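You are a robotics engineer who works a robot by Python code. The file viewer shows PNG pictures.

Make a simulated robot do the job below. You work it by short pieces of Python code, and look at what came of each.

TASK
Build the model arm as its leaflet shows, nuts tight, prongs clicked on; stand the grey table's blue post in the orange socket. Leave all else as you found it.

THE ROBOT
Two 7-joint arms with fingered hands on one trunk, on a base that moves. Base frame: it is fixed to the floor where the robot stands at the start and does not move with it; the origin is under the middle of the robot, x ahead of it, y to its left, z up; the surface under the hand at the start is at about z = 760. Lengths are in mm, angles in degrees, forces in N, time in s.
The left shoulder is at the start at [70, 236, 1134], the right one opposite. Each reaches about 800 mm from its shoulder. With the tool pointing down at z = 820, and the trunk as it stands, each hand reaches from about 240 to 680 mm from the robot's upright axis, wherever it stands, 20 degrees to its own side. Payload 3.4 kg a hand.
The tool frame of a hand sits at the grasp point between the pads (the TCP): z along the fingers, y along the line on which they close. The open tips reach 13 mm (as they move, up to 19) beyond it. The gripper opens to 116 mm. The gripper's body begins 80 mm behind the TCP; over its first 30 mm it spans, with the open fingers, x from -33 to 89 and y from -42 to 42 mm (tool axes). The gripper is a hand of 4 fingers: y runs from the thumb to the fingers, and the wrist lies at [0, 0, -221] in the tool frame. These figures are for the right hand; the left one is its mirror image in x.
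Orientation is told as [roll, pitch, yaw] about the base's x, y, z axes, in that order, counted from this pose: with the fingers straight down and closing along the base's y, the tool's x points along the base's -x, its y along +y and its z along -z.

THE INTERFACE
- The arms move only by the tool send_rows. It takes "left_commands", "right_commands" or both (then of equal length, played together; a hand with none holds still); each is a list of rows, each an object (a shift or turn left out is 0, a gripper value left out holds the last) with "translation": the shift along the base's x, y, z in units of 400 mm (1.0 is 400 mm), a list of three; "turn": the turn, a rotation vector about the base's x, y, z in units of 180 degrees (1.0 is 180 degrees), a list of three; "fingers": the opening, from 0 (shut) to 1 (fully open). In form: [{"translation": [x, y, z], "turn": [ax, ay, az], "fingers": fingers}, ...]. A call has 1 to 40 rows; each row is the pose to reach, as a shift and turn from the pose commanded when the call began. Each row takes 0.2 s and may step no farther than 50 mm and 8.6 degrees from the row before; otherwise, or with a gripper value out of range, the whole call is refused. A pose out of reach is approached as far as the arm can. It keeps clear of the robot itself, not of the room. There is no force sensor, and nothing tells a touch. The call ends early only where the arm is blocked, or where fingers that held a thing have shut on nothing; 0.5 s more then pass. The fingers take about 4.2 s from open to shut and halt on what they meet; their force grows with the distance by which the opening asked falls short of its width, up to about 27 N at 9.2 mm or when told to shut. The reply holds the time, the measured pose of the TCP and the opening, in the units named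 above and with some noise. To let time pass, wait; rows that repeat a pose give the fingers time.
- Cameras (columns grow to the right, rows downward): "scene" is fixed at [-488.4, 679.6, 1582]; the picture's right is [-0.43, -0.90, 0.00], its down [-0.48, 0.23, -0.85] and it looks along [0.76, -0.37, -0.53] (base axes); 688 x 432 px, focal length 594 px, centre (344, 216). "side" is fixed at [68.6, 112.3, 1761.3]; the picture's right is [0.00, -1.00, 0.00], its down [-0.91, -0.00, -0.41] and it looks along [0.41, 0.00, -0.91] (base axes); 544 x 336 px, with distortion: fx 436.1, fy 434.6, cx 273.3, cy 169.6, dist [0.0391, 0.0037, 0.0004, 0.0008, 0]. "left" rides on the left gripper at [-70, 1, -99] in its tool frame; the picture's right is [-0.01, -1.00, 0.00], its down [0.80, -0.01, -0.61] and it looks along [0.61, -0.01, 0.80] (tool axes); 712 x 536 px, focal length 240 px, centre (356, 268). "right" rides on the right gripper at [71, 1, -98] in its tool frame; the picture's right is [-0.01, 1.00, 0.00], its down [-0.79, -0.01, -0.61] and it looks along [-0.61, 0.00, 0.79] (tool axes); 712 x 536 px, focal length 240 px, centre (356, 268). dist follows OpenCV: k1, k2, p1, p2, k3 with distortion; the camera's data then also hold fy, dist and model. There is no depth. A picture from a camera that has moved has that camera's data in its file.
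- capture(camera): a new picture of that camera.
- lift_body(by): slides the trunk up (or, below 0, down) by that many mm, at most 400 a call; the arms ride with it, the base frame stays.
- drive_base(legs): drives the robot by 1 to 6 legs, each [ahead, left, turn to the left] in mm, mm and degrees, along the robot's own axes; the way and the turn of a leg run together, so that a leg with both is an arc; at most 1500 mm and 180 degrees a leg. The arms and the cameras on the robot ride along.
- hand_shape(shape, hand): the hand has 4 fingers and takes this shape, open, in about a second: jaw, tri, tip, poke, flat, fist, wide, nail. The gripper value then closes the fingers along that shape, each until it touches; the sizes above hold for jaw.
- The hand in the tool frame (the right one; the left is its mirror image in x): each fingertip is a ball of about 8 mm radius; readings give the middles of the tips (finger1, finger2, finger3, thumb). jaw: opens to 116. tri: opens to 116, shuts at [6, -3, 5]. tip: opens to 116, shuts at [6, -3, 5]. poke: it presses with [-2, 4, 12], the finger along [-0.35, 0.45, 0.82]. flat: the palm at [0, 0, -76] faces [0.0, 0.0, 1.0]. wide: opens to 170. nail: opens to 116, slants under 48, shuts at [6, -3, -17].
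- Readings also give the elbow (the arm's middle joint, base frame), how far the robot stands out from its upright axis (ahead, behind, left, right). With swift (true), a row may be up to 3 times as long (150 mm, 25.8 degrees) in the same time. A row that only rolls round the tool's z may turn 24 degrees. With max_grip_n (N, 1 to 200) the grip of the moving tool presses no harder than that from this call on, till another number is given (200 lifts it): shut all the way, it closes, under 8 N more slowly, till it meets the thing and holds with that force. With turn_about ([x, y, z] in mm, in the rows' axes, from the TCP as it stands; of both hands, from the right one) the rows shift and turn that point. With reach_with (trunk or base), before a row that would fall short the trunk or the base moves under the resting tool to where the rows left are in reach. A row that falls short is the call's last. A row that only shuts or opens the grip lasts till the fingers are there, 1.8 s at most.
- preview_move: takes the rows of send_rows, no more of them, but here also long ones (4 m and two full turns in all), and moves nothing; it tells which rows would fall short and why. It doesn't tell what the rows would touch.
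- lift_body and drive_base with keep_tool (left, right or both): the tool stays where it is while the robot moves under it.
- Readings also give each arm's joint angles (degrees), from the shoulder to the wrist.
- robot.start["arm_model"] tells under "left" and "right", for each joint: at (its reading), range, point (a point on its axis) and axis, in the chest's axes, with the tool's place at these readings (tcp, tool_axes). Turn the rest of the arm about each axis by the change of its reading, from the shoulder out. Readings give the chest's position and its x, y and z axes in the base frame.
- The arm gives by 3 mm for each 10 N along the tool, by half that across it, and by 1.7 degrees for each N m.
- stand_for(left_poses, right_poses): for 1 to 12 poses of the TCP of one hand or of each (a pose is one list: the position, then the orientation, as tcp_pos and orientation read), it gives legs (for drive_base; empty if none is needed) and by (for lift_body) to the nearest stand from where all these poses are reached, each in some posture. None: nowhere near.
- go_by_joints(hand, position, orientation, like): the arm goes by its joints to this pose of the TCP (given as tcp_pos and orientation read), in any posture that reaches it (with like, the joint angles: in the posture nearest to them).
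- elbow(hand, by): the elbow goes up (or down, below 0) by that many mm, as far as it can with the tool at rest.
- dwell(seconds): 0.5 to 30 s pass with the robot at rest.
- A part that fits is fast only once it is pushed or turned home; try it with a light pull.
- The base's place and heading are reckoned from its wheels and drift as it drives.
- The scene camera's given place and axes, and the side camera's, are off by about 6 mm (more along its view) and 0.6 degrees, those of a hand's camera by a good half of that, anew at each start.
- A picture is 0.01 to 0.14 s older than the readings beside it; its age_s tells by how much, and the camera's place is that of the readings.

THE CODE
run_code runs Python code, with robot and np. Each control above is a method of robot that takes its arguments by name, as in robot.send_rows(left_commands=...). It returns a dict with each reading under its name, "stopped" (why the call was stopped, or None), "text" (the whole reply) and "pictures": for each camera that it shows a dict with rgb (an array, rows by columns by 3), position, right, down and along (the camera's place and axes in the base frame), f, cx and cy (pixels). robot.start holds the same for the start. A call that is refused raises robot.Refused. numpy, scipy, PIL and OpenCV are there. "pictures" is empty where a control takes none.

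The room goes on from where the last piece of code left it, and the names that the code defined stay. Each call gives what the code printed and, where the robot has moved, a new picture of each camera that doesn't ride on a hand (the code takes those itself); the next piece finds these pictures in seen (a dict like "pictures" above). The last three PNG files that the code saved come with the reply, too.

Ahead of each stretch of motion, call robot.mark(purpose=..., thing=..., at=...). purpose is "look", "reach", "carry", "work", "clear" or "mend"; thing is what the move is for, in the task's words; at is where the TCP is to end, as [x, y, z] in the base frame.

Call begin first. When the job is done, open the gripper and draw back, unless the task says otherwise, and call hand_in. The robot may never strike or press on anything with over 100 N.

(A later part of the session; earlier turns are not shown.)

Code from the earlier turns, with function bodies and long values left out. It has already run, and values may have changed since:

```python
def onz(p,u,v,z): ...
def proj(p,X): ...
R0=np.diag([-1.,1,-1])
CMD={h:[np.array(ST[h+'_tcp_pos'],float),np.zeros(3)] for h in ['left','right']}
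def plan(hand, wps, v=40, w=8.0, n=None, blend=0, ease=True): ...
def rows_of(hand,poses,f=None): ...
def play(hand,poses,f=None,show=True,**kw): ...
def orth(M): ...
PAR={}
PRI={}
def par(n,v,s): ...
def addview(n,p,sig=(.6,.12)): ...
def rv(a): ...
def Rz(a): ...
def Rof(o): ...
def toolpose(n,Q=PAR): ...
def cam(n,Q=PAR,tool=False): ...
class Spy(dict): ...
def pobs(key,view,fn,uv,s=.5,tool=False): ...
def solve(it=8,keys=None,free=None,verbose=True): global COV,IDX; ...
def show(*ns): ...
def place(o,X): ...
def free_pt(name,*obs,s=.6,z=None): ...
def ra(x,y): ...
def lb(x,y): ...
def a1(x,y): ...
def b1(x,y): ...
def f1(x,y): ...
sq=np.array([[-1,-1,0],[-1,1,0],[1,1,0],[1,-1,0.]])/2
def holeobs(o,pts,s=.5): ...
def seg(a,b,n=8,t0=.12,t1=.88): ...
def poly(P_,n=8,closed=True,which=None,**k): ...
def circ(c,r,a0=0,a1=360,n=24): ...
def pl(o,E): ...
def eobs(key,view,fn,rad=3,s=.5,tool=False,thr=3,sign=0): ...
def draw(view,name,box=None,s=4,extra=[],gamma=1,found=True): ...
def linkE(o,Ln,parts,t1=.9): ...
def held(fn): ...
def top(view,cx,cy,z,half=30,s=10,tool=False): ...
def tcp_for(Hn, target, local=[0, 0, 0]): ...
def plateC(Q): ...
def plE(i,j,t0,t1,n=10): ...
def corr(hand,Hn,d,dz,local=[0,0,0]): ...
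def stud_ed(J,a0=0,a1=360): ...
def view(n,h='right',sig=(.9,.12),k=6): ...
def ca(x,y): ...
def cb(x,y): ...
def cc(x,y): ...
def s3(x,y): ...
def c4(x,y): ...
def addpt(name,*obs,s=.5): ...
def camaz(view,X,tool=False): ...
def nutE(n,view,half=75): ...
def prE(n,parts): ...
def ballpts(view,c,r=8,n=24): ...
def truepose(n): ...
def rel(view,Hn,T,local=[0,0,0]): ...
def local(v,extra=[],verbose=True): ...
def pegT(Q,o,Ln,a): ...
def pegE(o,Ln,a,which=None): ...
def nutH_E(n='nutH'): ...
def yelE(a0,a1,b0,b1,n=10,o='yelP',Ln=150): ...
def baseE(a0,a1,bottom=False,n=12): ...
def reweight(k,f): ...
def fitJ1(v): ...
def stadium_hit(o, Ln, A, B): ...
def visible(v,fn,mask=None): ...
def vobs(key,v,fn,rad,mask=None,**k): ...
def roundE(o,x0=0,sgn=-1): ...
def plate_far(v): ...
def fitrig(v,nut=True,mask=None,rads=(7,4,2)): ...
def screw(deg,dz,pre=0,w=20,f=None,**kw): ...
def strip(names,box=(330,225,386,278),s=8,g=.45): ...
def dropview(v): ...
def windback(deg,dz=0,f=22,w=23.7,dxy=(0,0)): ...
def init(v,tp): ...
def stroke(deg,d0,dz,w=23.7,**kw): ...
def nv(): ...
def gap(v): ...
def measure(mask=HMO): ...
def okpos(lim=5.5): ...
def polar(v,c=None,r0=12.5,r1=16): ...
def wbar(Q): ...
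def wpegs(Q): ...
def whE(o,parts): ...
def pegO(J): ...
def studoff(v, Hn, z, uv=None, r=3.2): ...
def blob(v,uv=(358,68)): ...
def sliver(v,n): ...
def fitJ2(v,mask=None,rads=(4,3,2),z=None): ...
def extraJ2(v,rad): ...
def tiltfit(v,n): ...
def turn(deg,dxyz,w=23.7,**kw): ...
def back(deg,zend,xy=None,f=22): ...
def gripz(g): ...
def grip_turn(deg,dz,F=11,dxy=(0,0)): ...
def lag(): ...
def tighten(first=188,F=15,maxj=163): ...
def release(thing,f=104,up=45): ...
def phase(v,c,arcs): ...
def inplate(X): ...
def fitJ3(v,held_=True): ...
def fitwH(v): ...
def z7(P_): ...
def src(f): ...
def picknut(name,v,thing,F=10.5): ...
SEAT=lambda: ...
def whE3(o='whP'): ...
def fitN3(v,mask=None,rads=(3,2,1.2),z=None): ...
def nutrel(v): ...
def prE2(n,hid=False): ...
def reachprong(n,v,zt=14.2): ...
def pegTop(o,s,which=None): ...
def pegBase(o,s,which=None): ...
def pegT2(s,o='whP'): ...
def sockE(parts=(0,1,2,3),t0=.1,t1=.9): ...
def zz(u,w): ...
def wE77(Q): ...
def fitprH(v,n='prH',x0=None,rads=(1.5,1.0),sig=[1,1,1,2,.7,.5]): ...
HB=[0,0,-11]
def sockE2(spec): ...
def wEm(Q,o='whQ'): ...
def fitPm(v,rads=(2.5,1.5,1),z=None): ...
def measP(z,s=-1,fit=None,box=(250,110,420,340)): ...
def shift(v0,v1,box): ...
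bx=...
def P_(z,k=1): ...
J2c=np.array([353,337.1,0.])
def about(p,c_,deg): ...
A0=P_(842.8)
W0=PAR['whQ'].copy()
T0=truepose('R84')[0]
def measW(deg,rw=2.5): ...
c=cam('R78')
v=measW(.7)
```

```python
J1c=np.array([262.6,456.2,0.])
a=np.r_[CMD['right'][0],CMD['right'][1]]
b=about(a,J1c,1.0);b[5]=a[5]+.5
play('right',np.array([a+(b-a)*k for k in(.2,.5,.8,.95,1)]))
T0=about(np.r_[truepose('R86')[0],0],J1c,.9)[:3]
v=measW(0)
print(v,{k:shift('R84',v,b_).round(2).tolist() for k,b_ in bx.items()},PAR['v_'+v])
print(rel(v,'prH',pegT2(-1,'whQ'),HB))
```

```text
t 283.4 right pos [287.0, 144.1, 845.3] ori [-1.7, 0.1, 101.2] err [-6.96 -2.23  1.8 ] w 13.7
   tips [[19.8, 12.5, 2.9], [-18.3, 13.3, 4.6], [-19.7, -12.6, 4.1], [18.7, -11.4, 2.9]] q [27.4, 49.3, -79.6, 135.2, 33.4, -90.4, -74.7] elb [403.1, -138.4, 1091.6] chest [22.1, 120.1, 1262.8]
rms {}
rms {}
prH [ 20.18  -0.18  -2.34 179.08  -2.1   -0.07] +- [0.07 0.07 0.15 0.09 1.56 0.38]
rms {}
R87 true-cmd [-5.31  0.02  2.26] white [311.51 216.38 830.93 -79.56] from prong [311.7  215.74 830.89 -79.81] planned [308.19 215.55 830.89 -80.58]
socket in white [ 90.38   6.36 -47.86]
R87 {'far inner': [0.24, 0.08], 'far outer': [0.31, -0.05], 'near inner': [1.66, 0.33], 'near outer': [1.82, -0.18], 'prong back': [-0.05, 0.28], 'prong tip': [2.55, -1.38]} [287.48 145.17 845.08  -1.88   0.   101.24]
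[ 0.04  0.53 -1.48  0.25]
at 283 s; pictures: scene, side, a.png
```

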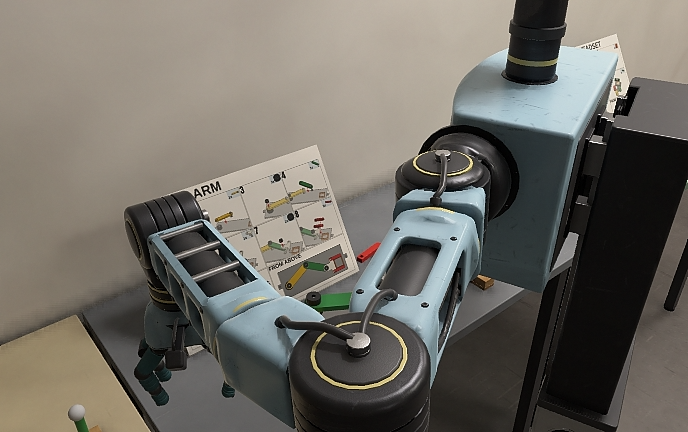

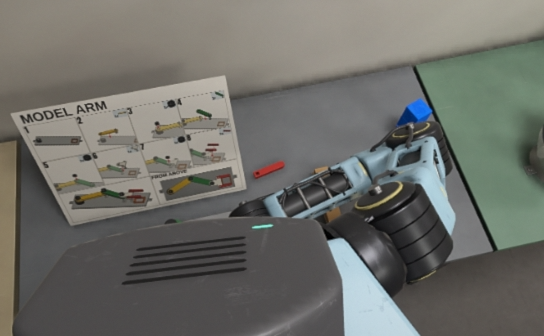

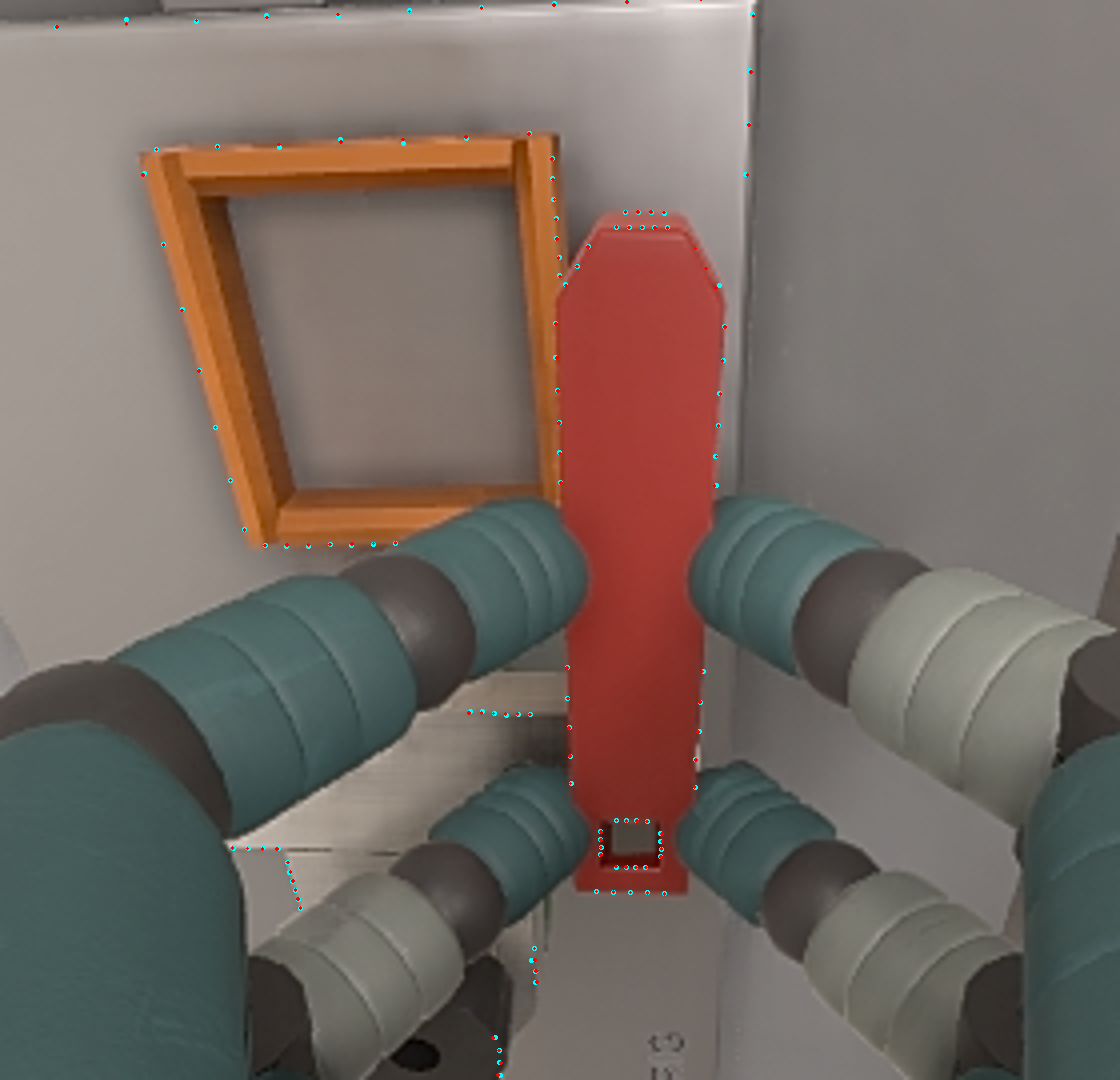

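```python
p=view('L14','left')
for nm,b_ in {'nut1':(290,288,318,314),'nut2':(256,336,282,358),'plate corner':(330,295,352,315),'screw':(322,270,342,288),'yellow mid':(280,312,306,335)}.items(): print(nm,shift('L13','L14',b_).round(2))
c=cam('L14')
for nm,X,dx in [('J2 per deg J1',np.array([353,337,834.]),about([353,337,834.,0],J1c,1)[:3])]: print(nm,proj(c,dx[None])-proj(c,X[None]))
# post
def postE(n,spec):
    def fn(Q):
        w,h=Q['pod'];Pq=sq*w;E=[]
        for s in spec:
            if s[0]=='v':E.append(seg(Pq[s[1]],Pq[s[1]]+[0,0,h],8,s[2],s[3]))
            if s[0]=='b':E.append(seg(Pq[s[1]],Pq[(s[1]+1)%4],6,s[2],s[3]))
            if s[0]=='t':E.append(seg(Pq[s[1]]+[0,0,h],Pq[(s[1]+1)%4]+[0,0,h],6,s[2],s[3]))
        return pl(Q[n],np.concatenate(E))
    return fn
for v_,pts in [('R58',[(300+266/8,290+126/8),(300+650/8,290+114/8)]),('R59',[(492/1.5,508/1.5),(577/1.5,506/1.5)]),('R73',[(420/4,240+48/4),(645/4,240+120/4)])]:
    X=[onz(cam(v_),u_,w_,760.4) for u_,w_ in pts];d=X[1]-X[0];print(v_,X,np.linalg.norm(d),np.degrees(np.arctan2(d[1],d[0])))
```

```text
nut1 [0.24 0.4 ]
nut2 [0.82 0.24]
plate corner [0.08 0.33]
screw [0.17 0.44]
yellow mid [ 1.24 -0.28]
J2 per deg J1 [[1.17 0.41]]
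R58 [array([ 609.07, -254.02,  760.4 ]), array([ 586.4, -218. ,  760.4])] 42.5576998019388 122.17526458353422
R59 [array([ 608.18, -254.6 ,  760.4 ]), array([ 585.61, -218.3 ,  760.4 ])] 42.74141334722195 121.8722448856176
R73 [array([ 586.98, -220.17,  760.4 ]), array([ 618.53, -200.74,  760.4 ])] 37.046400383509386 31.62863057138088
at 283 s; pictures: none, as the robot has not moved
```

```python
a=np.r_[CMD['right'][0],CMD['right'][1]]
b=np.array([286.6,147.9,844.0,-1.8,0,99.8])
robot.mark(purpose='clear',thing='red prong',at=[b[0],b[1],885])
play('right',np.array([a+(b-a)*.5,b,b]),[None,None,34])
v=nv();init(v,[287.5,146.3,845.6]);PRI['v_'+v][1][:]=[3,3,2,.15,.15,.4]
def fitRig(v,so=[(0,.7,.95),(1,.05,.95),(2,.05,.95),(3,.05,.3)]):
    for rad in(5,2.5,1.2):
        eobs('p01',v,plE(0,1,.05,.95,14),rad,s=.9);eobs('p20',v,plE(2,0,.8,.99,8),rad,s=.9);eobs('p31',v,plE(3,1,.95,.995,4),rad,s=.9)
        if rad<4: eobs('so',v,sockE2(so),rad,s=.6)
        local(v,verbose=rad<2)
fitRig(v)
par('prA',np.r_[place(PAR['whQ'],[44.05,-35.05-1,12])[0],-80,0,0],[3,2,2,3,2,6])
for rad in(5,3,1.5,1): eobs('pA',v,prE2('prA'),rad);solve(keys=[(v,'pA')],free=['prA'],verbose=rad==1)
show('prA')
w0=np.r_[place(PAR['prA'][:4],[-44.05,35.05,0])[0][:2],830.9,PAR['prA'][3]+.4];par('whQ',w0,[1,1,.1,1])
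for rad in(2.5,1.2): eobs('w',v,wEm,rad,s=.35,thr=2);solve(keys=[(v,'w')],free=['whQ'],verbose=rad<2)
print(truepose(v)[0],PAR['whQ'],'socket in white',(PAR['sock'][:3]-PAR['whQ'][:3])@Rz(PAR['whQ'][3]),'in prong',(PAR['sock'][:3]-PAR['prA'][:3])@Rz(PAR['prA'][3]))
draw(v,'a.png',(200,70,480,340),4,gamma=.7)
```

```text
t 285.1 right pos [285.9, 145.0, 845.7] ori [-1.7, 0.2, 100.1] err [-0.7 -2.9  1.7] w 36.1
   tips [[18.6, 25.1, 3.2], [-18.9, 24.1, 4.1], [-19.3, -26.3, 3.8], [18.7, -25.1, 3.6]] q [27.1, 48.5, -79.6, 135.2, 33.0, -91.4, -73.1] elb [399.7, -133.9, 1084.5] chest [25.0, 118.1, 1262.6]
rms {}
rms {}
prA [285.87 166.27 843.1  -79.62  -0.25  -2.96] +- [0.07 0.08 0.16 0.1  1.48 0.37]
rms {('R88', 'w'): 1.4}
[287.8  146.37 845.28] [312.07 216.35 830.86 -79.71] socket in white [ 90.23   6.05 -47.78] in prong [ 45.71  40.7  -60.03]
at 285 s; pictures: scene, side, a.png
```

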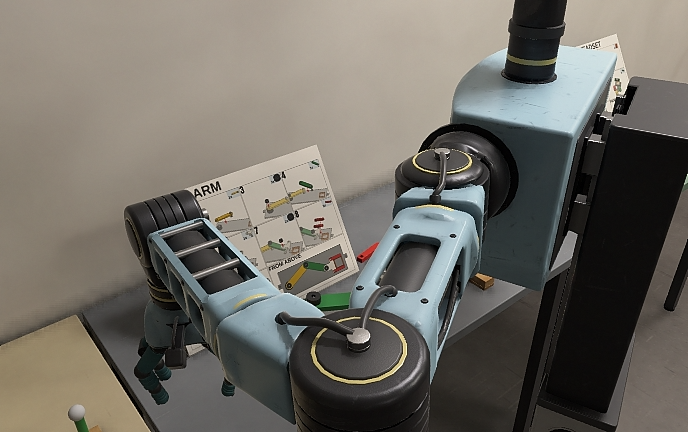

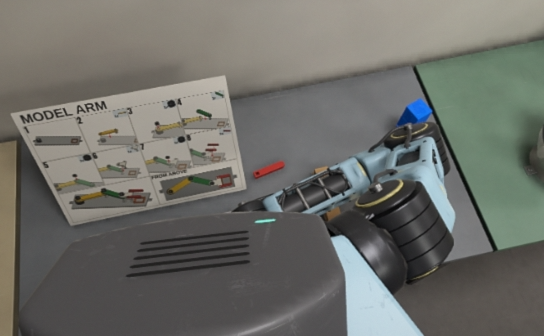

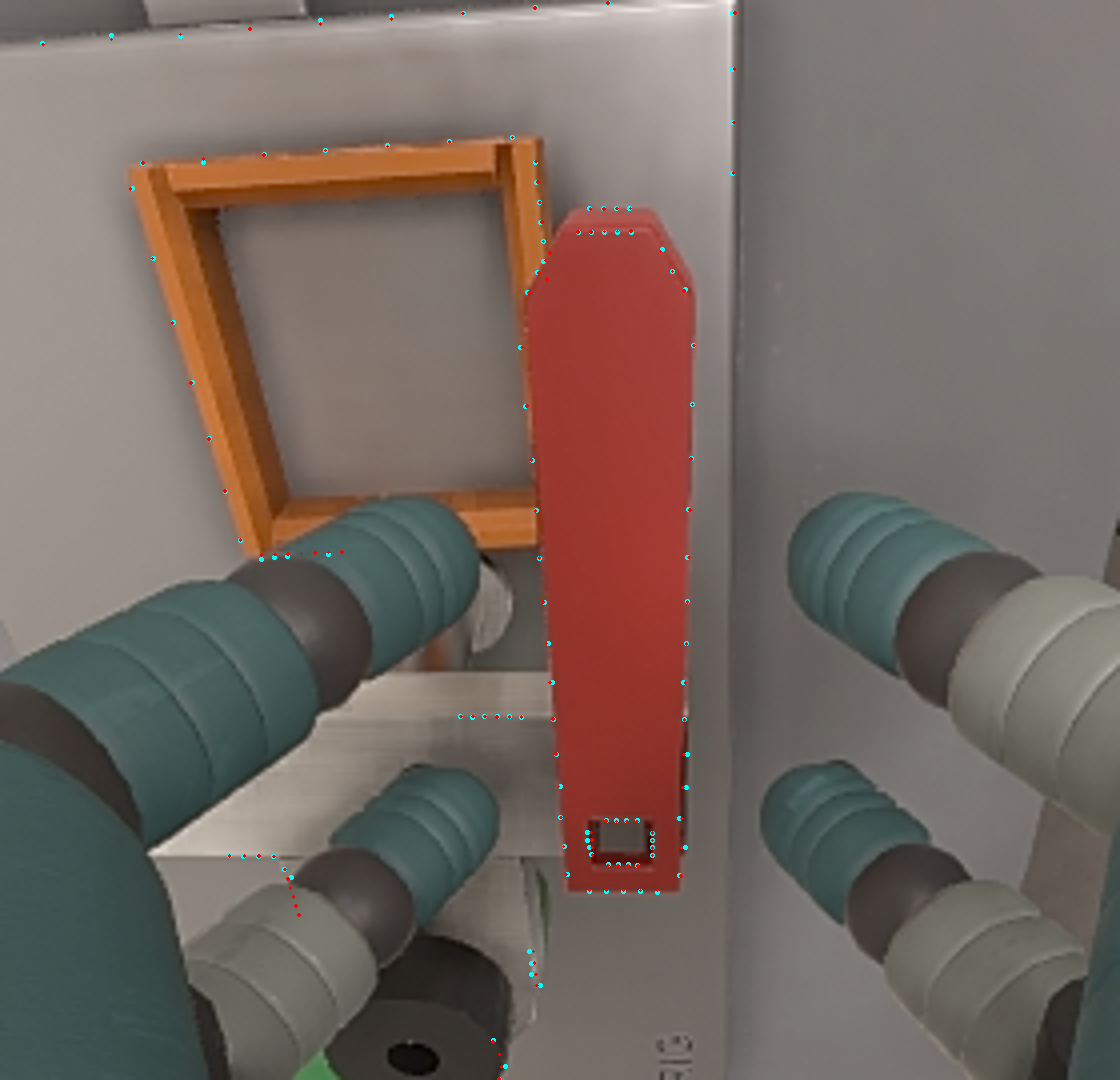

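```python
c=cam('R77');X=onz(c,318/1.8,328/1.8,761);print('leaflet corner',X,proj(c,np.array([[464,180,760],[500,188.3,824.5],[516.5,192,854.]])),(0,332/1.8))
par('pr1b',PAR['pr1'],[2,2,.01,2])
for rad in(2.5,1.2): eobs('p1','R77',prE('pr1b','hlrR'),rad);solve(keys=[('R77','p1')],free=['pr1b'],verbose=False)
show('pr1b');PRI['pr1b']=(PAR['pr1b'].copy(),np.ones(4)*.01)
a=np.r_[CMD['right'][0],CMD['right'][1]]
g1=place(PAR['pr1b'],[20,0,0])[0];y1=PAR['pr1b'][3]+180
wp=[[a[0],a[1],885,0,0,a[5]],[g1[0]-15,g1[1]-8,860,0,0,y1],[g1[0]-1,g1[1]+.5,812,0,0,y1]]
ps=plan('right',wp,v=38,w=8.2,blend=30)
ps=np.vstack([a+[0,0,7,0,0,0],ps,ps[-1]-[0,0,3,0,0,0]])
print(np.round(ps[:,[0,1,2,5]]))
t=robot.preview_move(right_commands=rows_of('right',ps))['text'];print(t)
if t.startswith('every') and np.linalg.norm(X[:2]-[464,180])<5:
    robot.mark(purpose='reach',thing='second red prong',at=[g1[0],g1[1],774])
    play('right',ps,34)
    v=nv();print(v)
    PRI['v_'+v][1][:]=[2,2,1.2,.15,.15,.4]
    for rad in(4,2.5,1.3):
        eobs('p',v,prE2('pr1b'),rad);local(v)
    print(truepose(v)[0],truepose(v)[2])
    draw(v,'a.png',None,1.8,gamma=.7,extra=[(np.linspace([464,180,760],[612,214,1025],30),False)])
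```

```text
leaflet corner [468.5  178.18 761.  ] [[183.28 184.91]
 [ 74.51 217.84]
 [ -2.   240.8 ]] (0, 184.44444444444443)
pr1b [504.84 150.63 771.38 -66.32] +- [0.1  0.1  0.01 0.2 ]
[[287. 148. 851. 100.]
 [287. 148. 862. 100.]
 [310. 145. 882. 101.]
 [346. 141. 878. 104.]
 [381. 137. 874. 106.]
 [417. 133. 870. 108.]
 [453. 129. 865. 111.]
 [487. 126. 858. 113.]
 [507. 130. 829. 114.]
 [512. 133. 812. 114.]
 [512. 133. 809. 114.]]
every row is in reach
right fingertips at the last pose, as now bent (base frame): [[496.0, 102.0, 806.0], [481.0, 137.0, 805.0], [528.0, 158.0, 806.0], [542.0, 122.0, 805.0]]
t 287.8 right pos [512.2, 128.0, 812.3] ori [0.3, 0.0, 114.0] err [ 0.33 -4.81  3.3 ] w 33.8
   tips [[18.6, 25.1, 3.2], [-18.9, 24.1, 4.1], [-18.6, -25.3, 5.3], [19.5, -25.8, 5.6]] q [37.8, 56.6, -67.8, 101.6, 58.6, -73.7, -125.2] elb [431.2, -150.0, 1137.2] chest [25.8, 118.1, 1263.7]
R89
rms {}
rms {}
rms {}
[512.88 129.72 810.49] 113.57137515500574
at 288 s; pictures: scene, side, a.png
```

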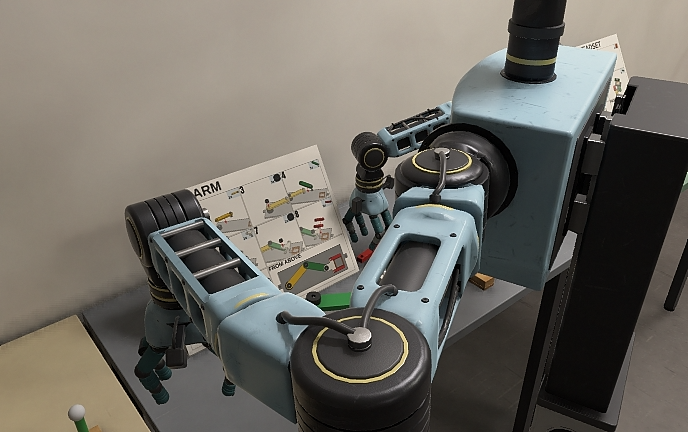

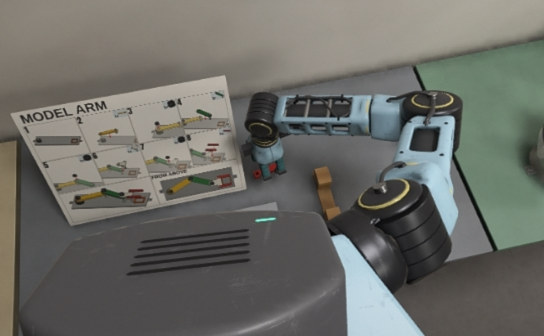

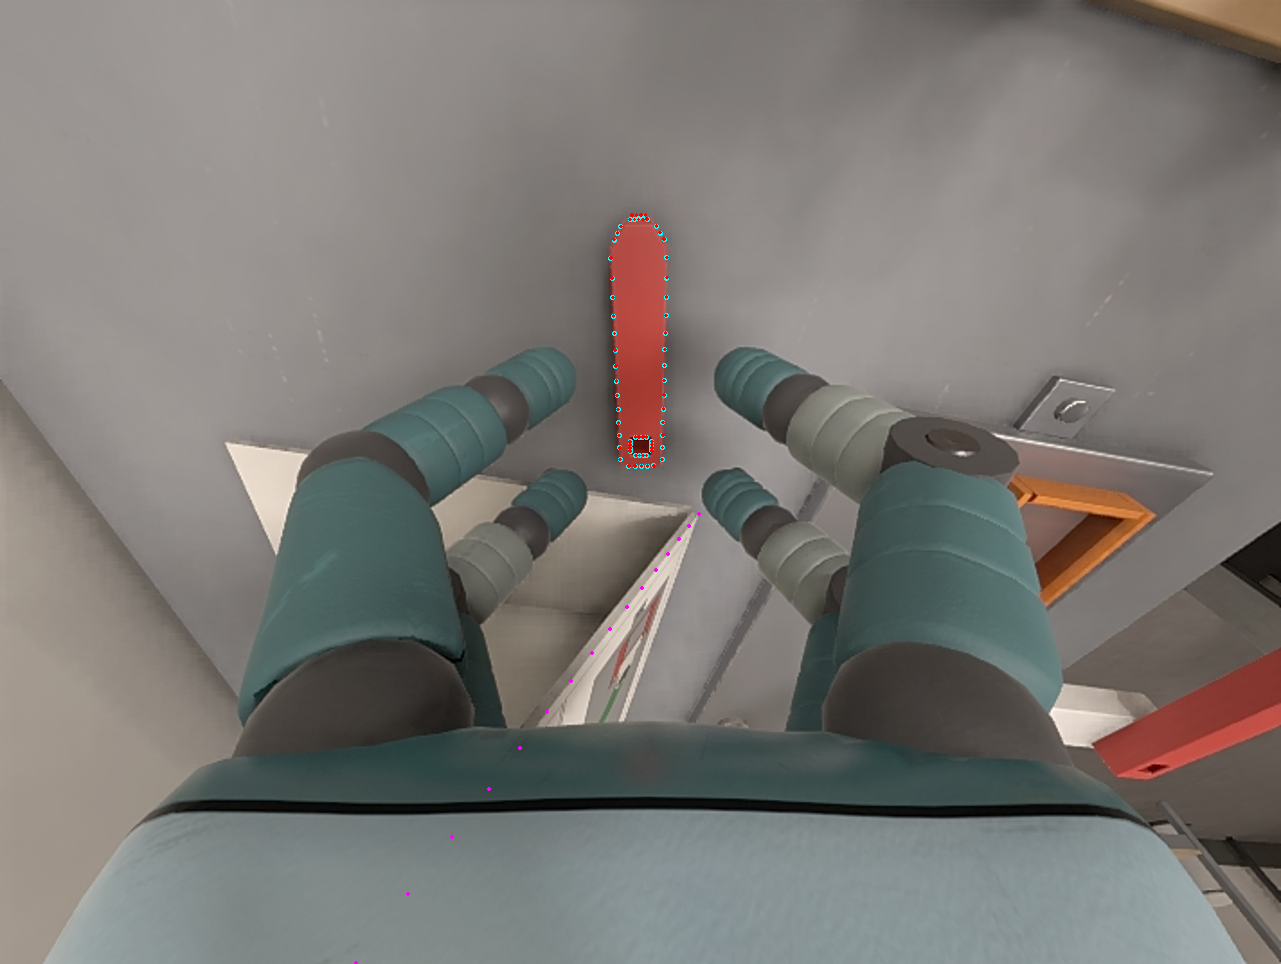

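```python
v=nv();PRI['v_'+v][1][:]=[2,2,1.5,.15,.15,.4];init(v,truepose('R89')[0])
for rad in(4,2.5,1.3):
    eobs('p',v,prE2('pr1b'),rad);local(v,verbose=rad<2)
print(truepose(v)[0],truepose(v)[2])
draw(v,'b.png',(560,330,712,460),7,gamma=.7,extra=[(prE('prA','hlrb')({**PAR,'prA':PAR['prA'][:4]})[:,0],False)])
v,d=reachprong('pr1b',v,zt=14.4)
draw(v,'c.png',None,1.5,gamma=.7)
```

```text
rms {}
[512.85 129.77 810.36] 113.57963649493954
[511.89 135.35 773.43] 113.78125267024367
t 289.1 right pos [511.2, 130.7, 775.2] ori [0.2, 0.0, 114.0] err [-0.69 -4.65  0.97] w 33.8
   tips [[18.6, 25.1, 3.2], [-18.9, 24.1, 4.1], [-18.6, -25.3, 5.3], [19.5, -25.8, 5.6]] q [35.9, 52.6, -69.4, 95.2, 56.0, -69.7, -126.3] elb [424.3, -138.9, 1118.7] chest [25.9, 118.2, 1263.7]
rms {}
R91 [-0.08  0.15 -1.14] 359.9867335680701
at 289 s; pictures: scene, side, b.png, a.png, c.png
```

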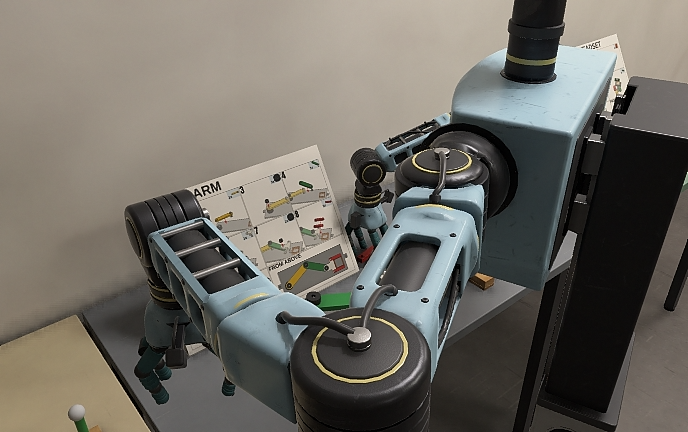

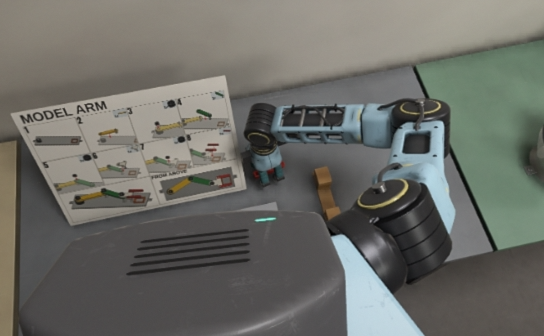

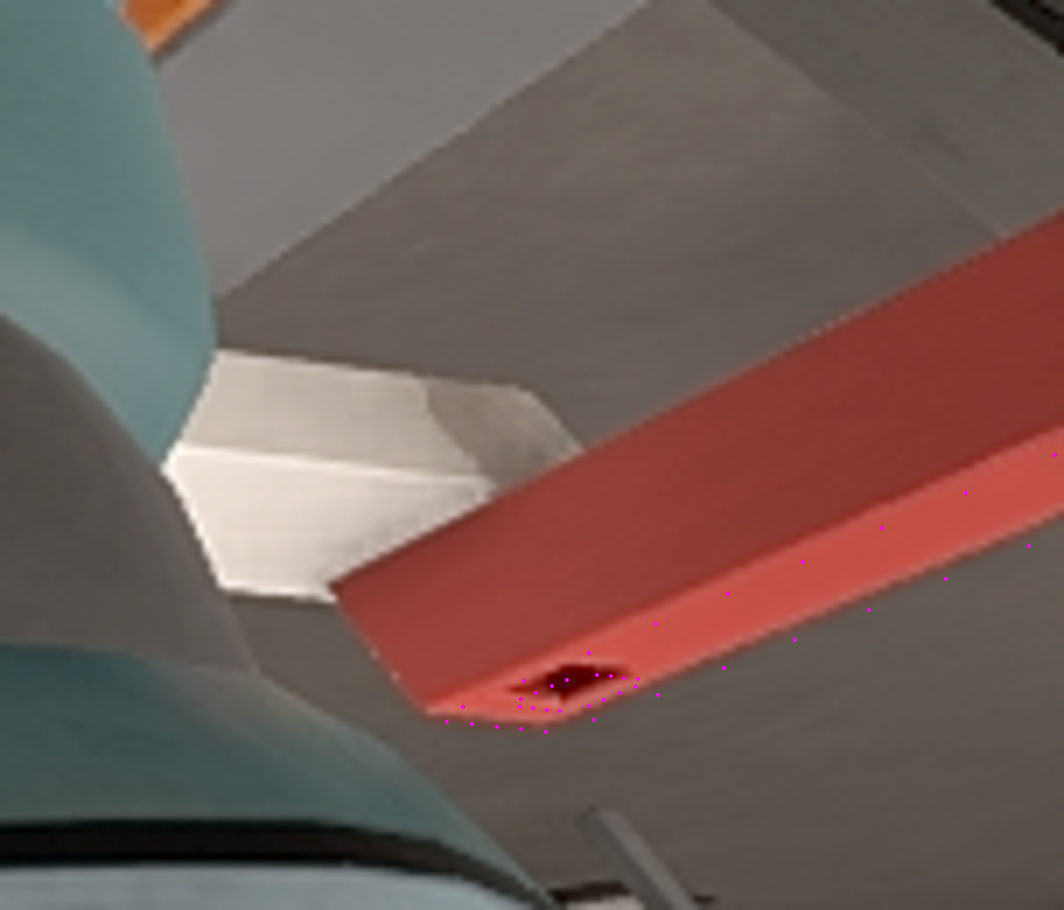

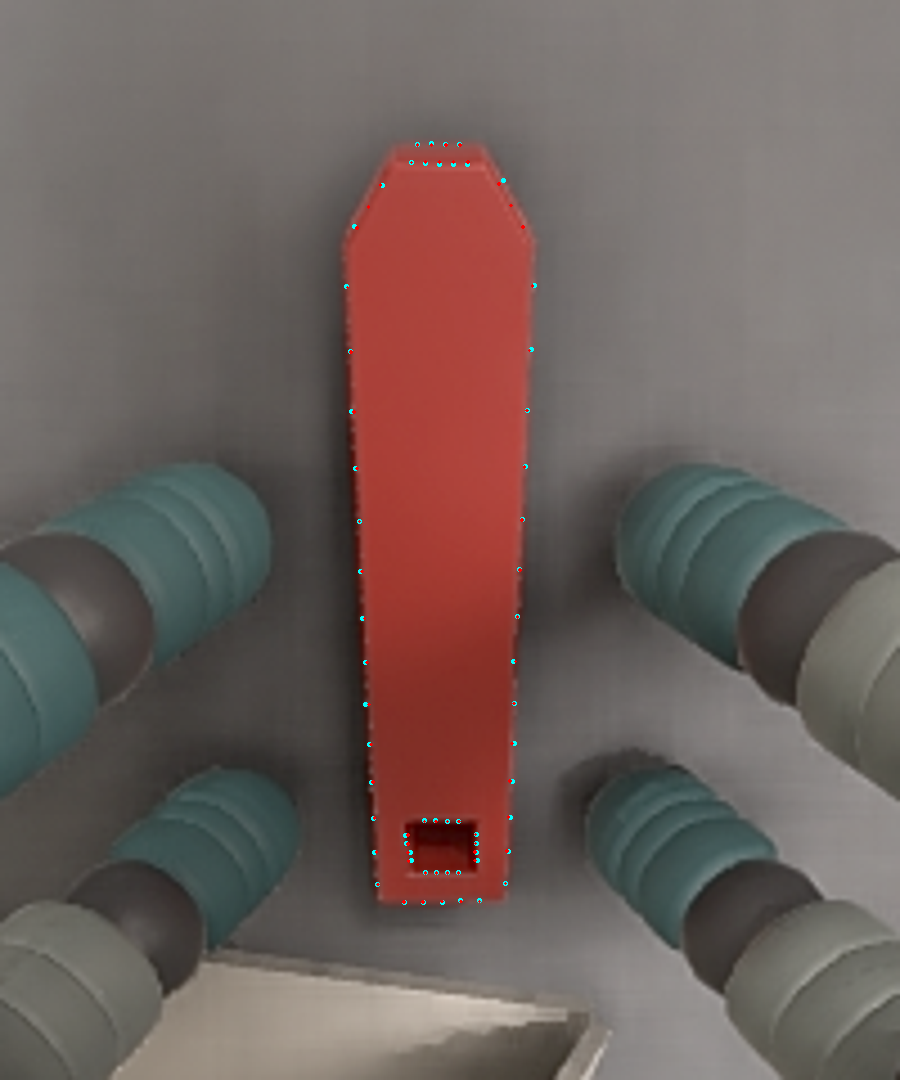

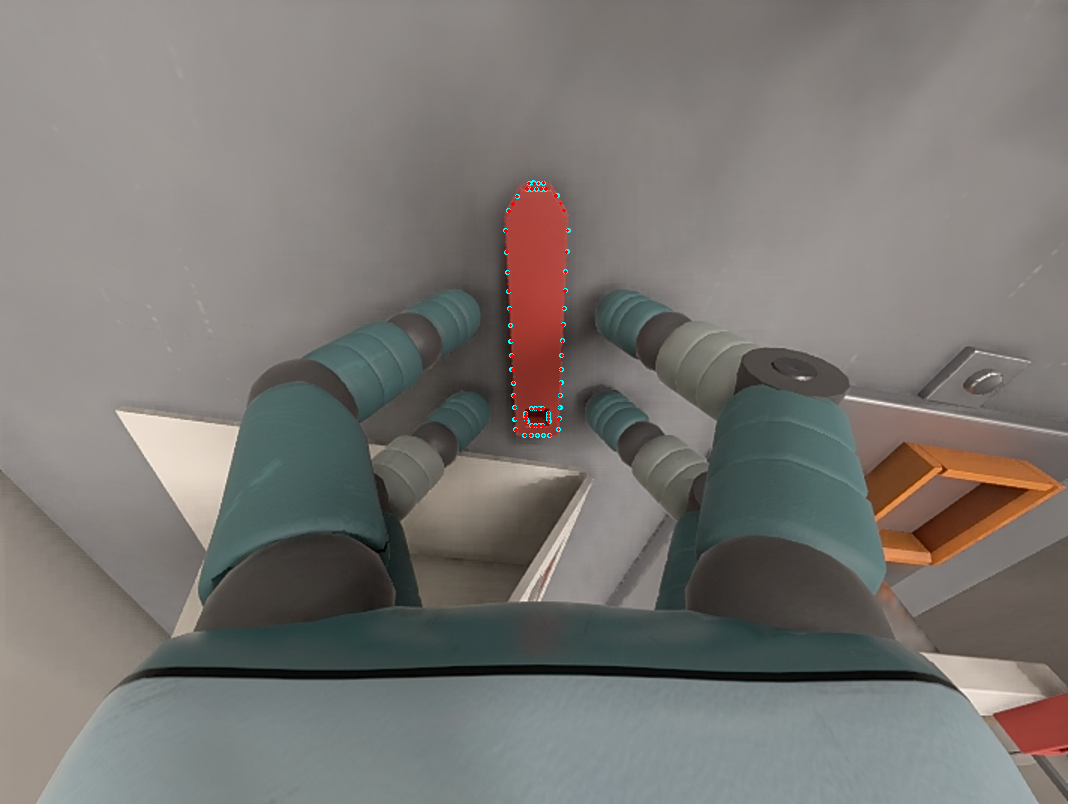

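```python
t=np.r_[CMD['right'][0]+[0,0,-1.1],CMD['right'][1]]
play('right',np.array([t,t]),[None,0],max_grip_n=22)
X0=[20.2,0,-3.3,180.3,0,0]
v=nv();fitprH(v,x0=X0,rads=(3,1.5,1));draw(v,'a.png',(260,90,460,330),4,gamma=.7)
# first prong seen from the side
par('prA2',np.r_[PAR['prA'][:4],0,0],[.4,.4,1,.3,2,5])
def prS(Q):
    w=7.96;E=[seg([-8,w,0],[40,w,0],10),seg([-8,-w,0],[33,-w,0],10),seg([-8,w,-11.2],[45,w,-11.2],12),seg([-8.86,-w,0],[-8.86,w,0],4),seg([-8.86,w,0],[-8.86,w,-11],4)]
    return pl(Q['prA2'],np.concatenate(E))
def whS(Q):
    d=Q['wdm'];return pl(Q['whQ'],np.concatenate([seg([d[1],5,0],[d[1],-22,0],8),seg([d[1],-3,-11.4],[d[1],-42,-11.4],8),seg([d[0],-12,0],[d[0],-25,0],4)]))
for rad in(3,1.5):
    eobs('w','R90',whS,rad);eobs('p01','R90',plE(0,1,.5,.95,8),rad,s=.9);local('R90')
    eobs('pA','R90',prS,rad+1);solve(keys=[('R90','pA')],free=['prA2'])
show('prA2');draw('R90','b.png',(560,330,712,460),7,gamma=.7)
```

```text
t 290.8 right pos [510.5, 130.6, 774.6] ori [0.2, 0.0, 114.0] err [-1.39 -4.75  1.47] w 12.1
   tips [[19.8, 14.8, 4.0], [-18.7, 14.4, 4.1], [-19.4, -11.7, 4.1], [19.7, -11.2, 4.3]] q [35.8, 52.5, -69.4, 95.0, 55.9, -69.6, -126.3] elb [428.3, -135.2, 1120.1] chest [25.9, 118.2, 1263.7]
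rms {}
prH [ 20.24   1.16  -2.6  180.71  -0.09  -0.85] +- [0.08 0.08 0.17 0.13 0.68 0.36]
rms {}
rms {('R90', 'pA'): 1.5}
rms {('R90', 'pA'): 1.5}
rms {}
prA2 [286.27 166.53 843.38 -79.56  -0.65   0.41] +- [0.36 0.21 0.11 0.3  0.37 0.22]
at 291 s; pictures: scene, side, a.png, b.png
```

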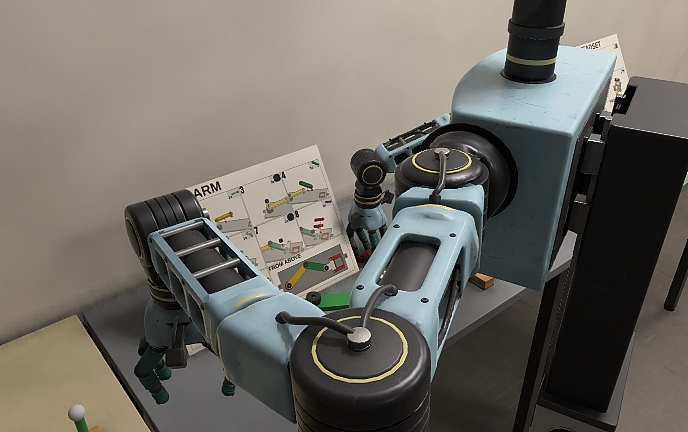

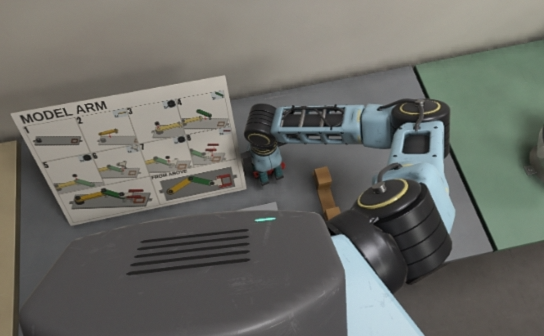

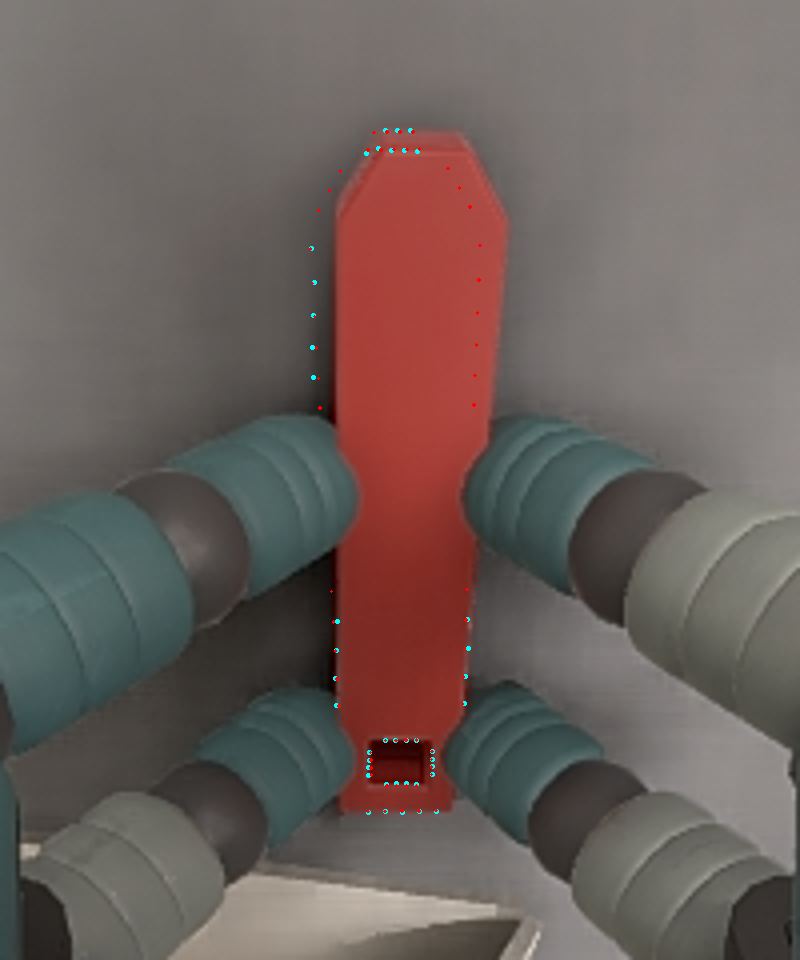

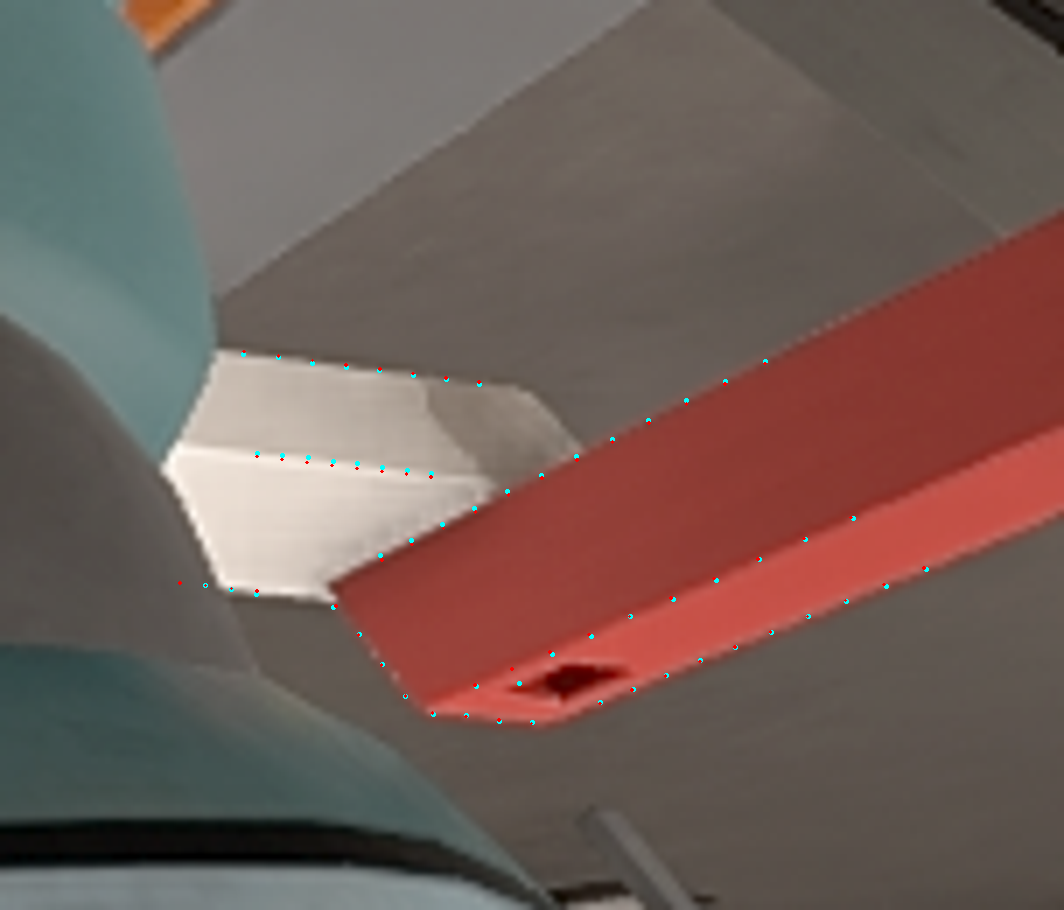

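```python
X0=[20.3,1.0,-3.2,178.3,0,0]
fitprH('R92',x0=X0,rads=(2,1.5,1));draw('R92','b.png',(260,90,460,330),3,gamma=.7)
X0=np.r_[PAR['prH'][:4],0,0]
T=tcp_for('prH',pegT2(1,'whQ'),[0,0,-12]);T[3]+=360;print(T)
a=np.r_[CMD['right'][0],CMD['right'][1]]
H2=np.r_[T[:2]+[-1.3,1.4]+(Rz(T[3])@[0,-.33,0])[:2],T[2]+10.1+4.5-1.3,2.2,0,T[3]];print(H2)
robot.mark(purpose='carry',thing='second red prong',at=T[:3].tolist())
wp=[a+[0,0,14,0,0,0],[a[0]-12,a[1]-6,845,0,0,a[5]-2],[a[0]-60,a[1]-2,880,1,0,a[5]-6],np.r_[H2[:2],880,H2[3:]],H2+[0,0,4,0,0,0]]
ps=plan('right',wp,v=26,w=8,blend=22)
ps=np.vstack([a+[0,0,4,0,0,0],ps,H2+[0,0,1,0,0,0],H2+[0,0,.2,0,0,0],H2]);print(np.round(ps[:,[0,1,2,5]]))
t=robot.preview_move(right_commands=rows_of('right',ps))['text'];print(t)
if t.startswith('every'):
    play('right',ps)
    v=nv();print(v);init(v,H2[:3]+[1.3,-1.4,1.3]);fitprH(v,x0=X0)
    draw(v,'a.png',(230,60,600,345),3.5,gamma=.7,extra=[(whE('whQ','lrfLR')(PAR)[:,0],False),(pegTop('whQ',1)(PAR)[:,0],False),(sockE()(PAR)[:,0],False),(plE(2,0,.5,.99,14)(PAR)[:,0],False),(plE(3,1,.8,.99,8)(PAR)[:,0],False),(plE(0,1,.1,.95,10)(PAR)[:,0],False)])
```

```text
rms {}
prH [ 20.25   0.84  -2.6  178.3   -0.    -0.95] +- [0.07 0.08 0.15 0.1  0.67 0.3 ]
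[359.42 159.84 845.46 101.99]
[358.44 161.3  858.76   2.2    0.   101.99]
[[512. 135. 777. 114.]
 [512. 135. 785. 114.]
 [507. 133. 809. 113.]
 [502. 131. 832. 112.]
 [489. 130. 852. 111.]
 [471. 132. 866. 109.]
 [450. 135. 877. 108.]
 [427. 141. 880. 106.]
 [404. 148. 880. 105.]
 [381. 155. 880. 103.]
 [359. 161. 874. 102.]
 [358. 161. 863. 102.]
 [358. 161. 860. 102.]
 [358. 161. 859. 102.]
 [358. 161. 859. 102.]]
every row is in reach
right fingertips at the last pose, as now bent (base frame): [[347.0, 136.0, 857.0], [340.0, 174.0, 857.0], [366.0, 179.0, 855.0], [373.0, 142.0, 856.0]]
t 294.1 right pos [357.5, 157.5, 860.8] ori [2.3, 0.3, 102.1] err [-0.94 -3.8   2.04] w 12.2
   tips [[19.8, 14.8, 4.0], [-19.2, 13.4, 4.3], [-19.4, -11.7, 4.1], [19.7, -11.2, 4.3]] q [33.5, 52.4, -70.4, 127.8, 50.2, -88.3, -87.4] elb [422.8, -138.6, 1112.5] chest [25.4, 118.4, 1263.7]
R93
rms {}
prH [ 20.29   0.55  -2.75 177.89   0.37  -0.7 ] +- [0.06 0.08 0.15 0.09 0.67 0.3 ]
at 294 s; pictures: scene, side, b.png, a.png
```

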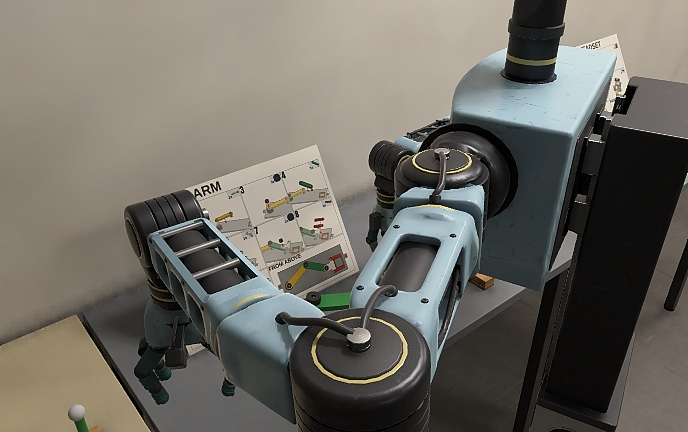

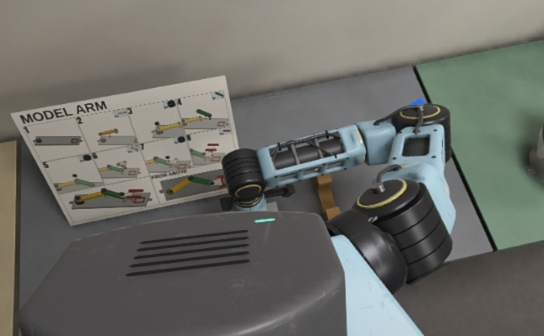

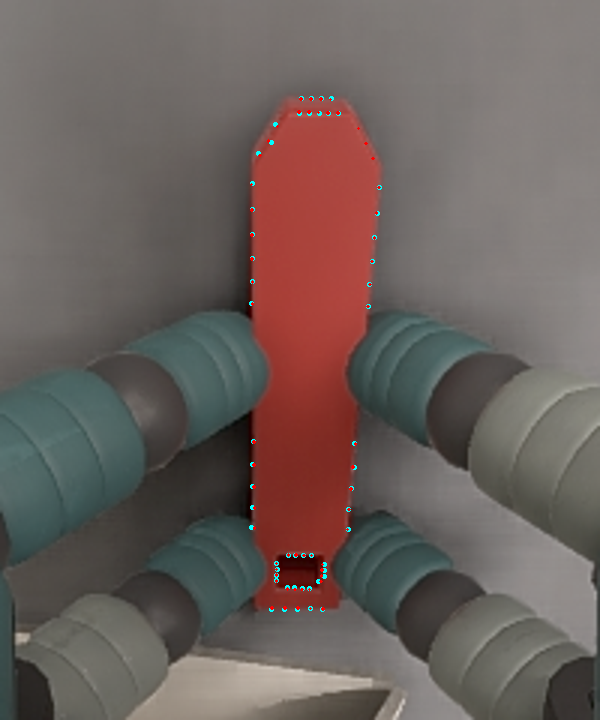

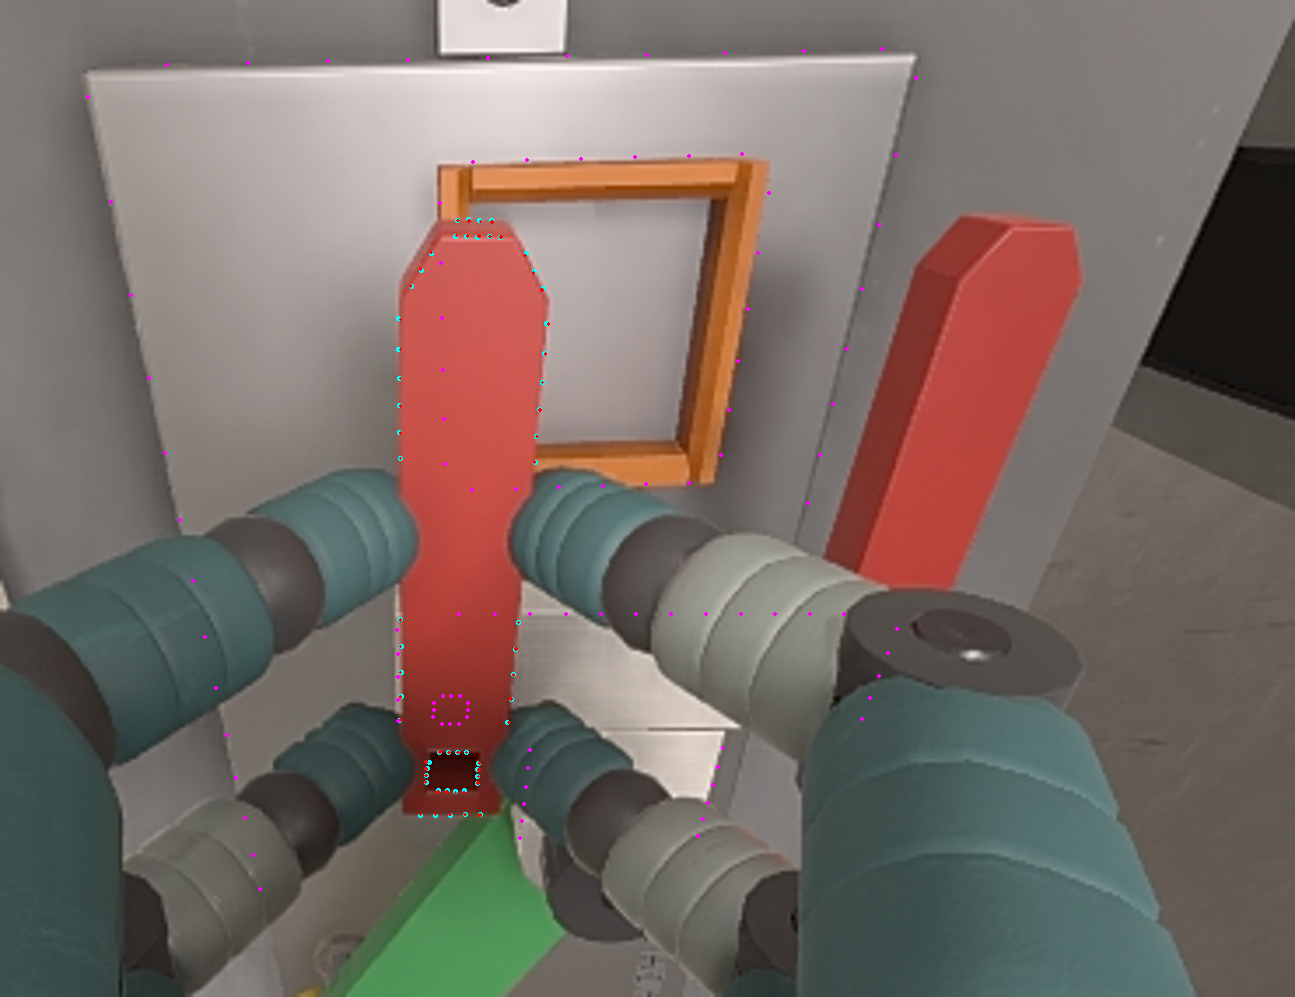

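```python
def wEp(Q,o='whQ'):
    d=Q['wdm'];w=Q['hw'][0]
    E=[seg([d[0],-4,0],[d[0],-20,0],5,0,1),seg([d[1],12,0],[d[1],23,0],6),seg([30,-w,0],[12,-w,0],7),seg([10,w,0],[0,w,0],4),seg([54,d[2],0],[38,d[2],0],5),circ([0,0,14.1],14.4,80,195,10)]
    return pl(Q[o],np.concatenate(E))
def fitPp(v,rads=(3,1.5,1),z=None,free=[]):
    if z is not None: init(v,z)
    PRI['v_'+v][1][:]=[2,2,2,.15,.15,.3]
    for rad in rads:
        eobs('p01',v,plE(0,1,.05,.95,14),rad,s=.9);eobs('p20',v,plE(2,0,.78,.99,8),rad,s=.9);eobs('p20b',v,plE(2,0,.46,.6,5),rad,s=.9);eobs('p31',v,plE(3,1,.8,.995,8),rad,s=.9)
        eobs('so',v,sockE2([(0,.05,.35),(3,.05,.95),(2,.05,.95),(1,.88,.98)]),rad,s=.6)
        if rad<3: eobs('w',v,wEp,min(rad,1.5),s=.35,thr=2)
        local(v,free if rad<3 else [],verbose=rad==rads[-1])
print(np.round(place(PAR['sock'],sq*58),0))
par('whQ',PAR['whQ'],[.7,.7,.1,.4])
fitPp('R93',rads=(3,1.8,1.5,1),free=['whQ']);show('whQ','v_R93')
HB=[0,0,-11]
print(rel('R93','prH',pegT2(1,'whQ'),HB),truepose('R93')[0]-CMD['right'][0])
draw('R93','a.png',(320,215,470,340),8,gamma=.8)
draw('R93','b.png',(230,60,600,345),3,gamma=.8)
```

```text
[[299. 151. 783.]
 [356. 163. 783.]
 [369. 107. 783.]
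 [312.  94. 783.]]
rms {}
whQ [311.5  215.98 830.84 -78.88] +- [0.25 0.19 0.1  0.17]
v_R93 [358.38 157.98 860.25   2.33   0.1  102.05] +- [0.22 0.18 0.22 0.12 0.11 0.1 ]
[ -0.01   1.04 -16.35   1.3 ] [ 1.13 -2.29  2.2 ]
at 294 s; pictures: a.png, b.png
```

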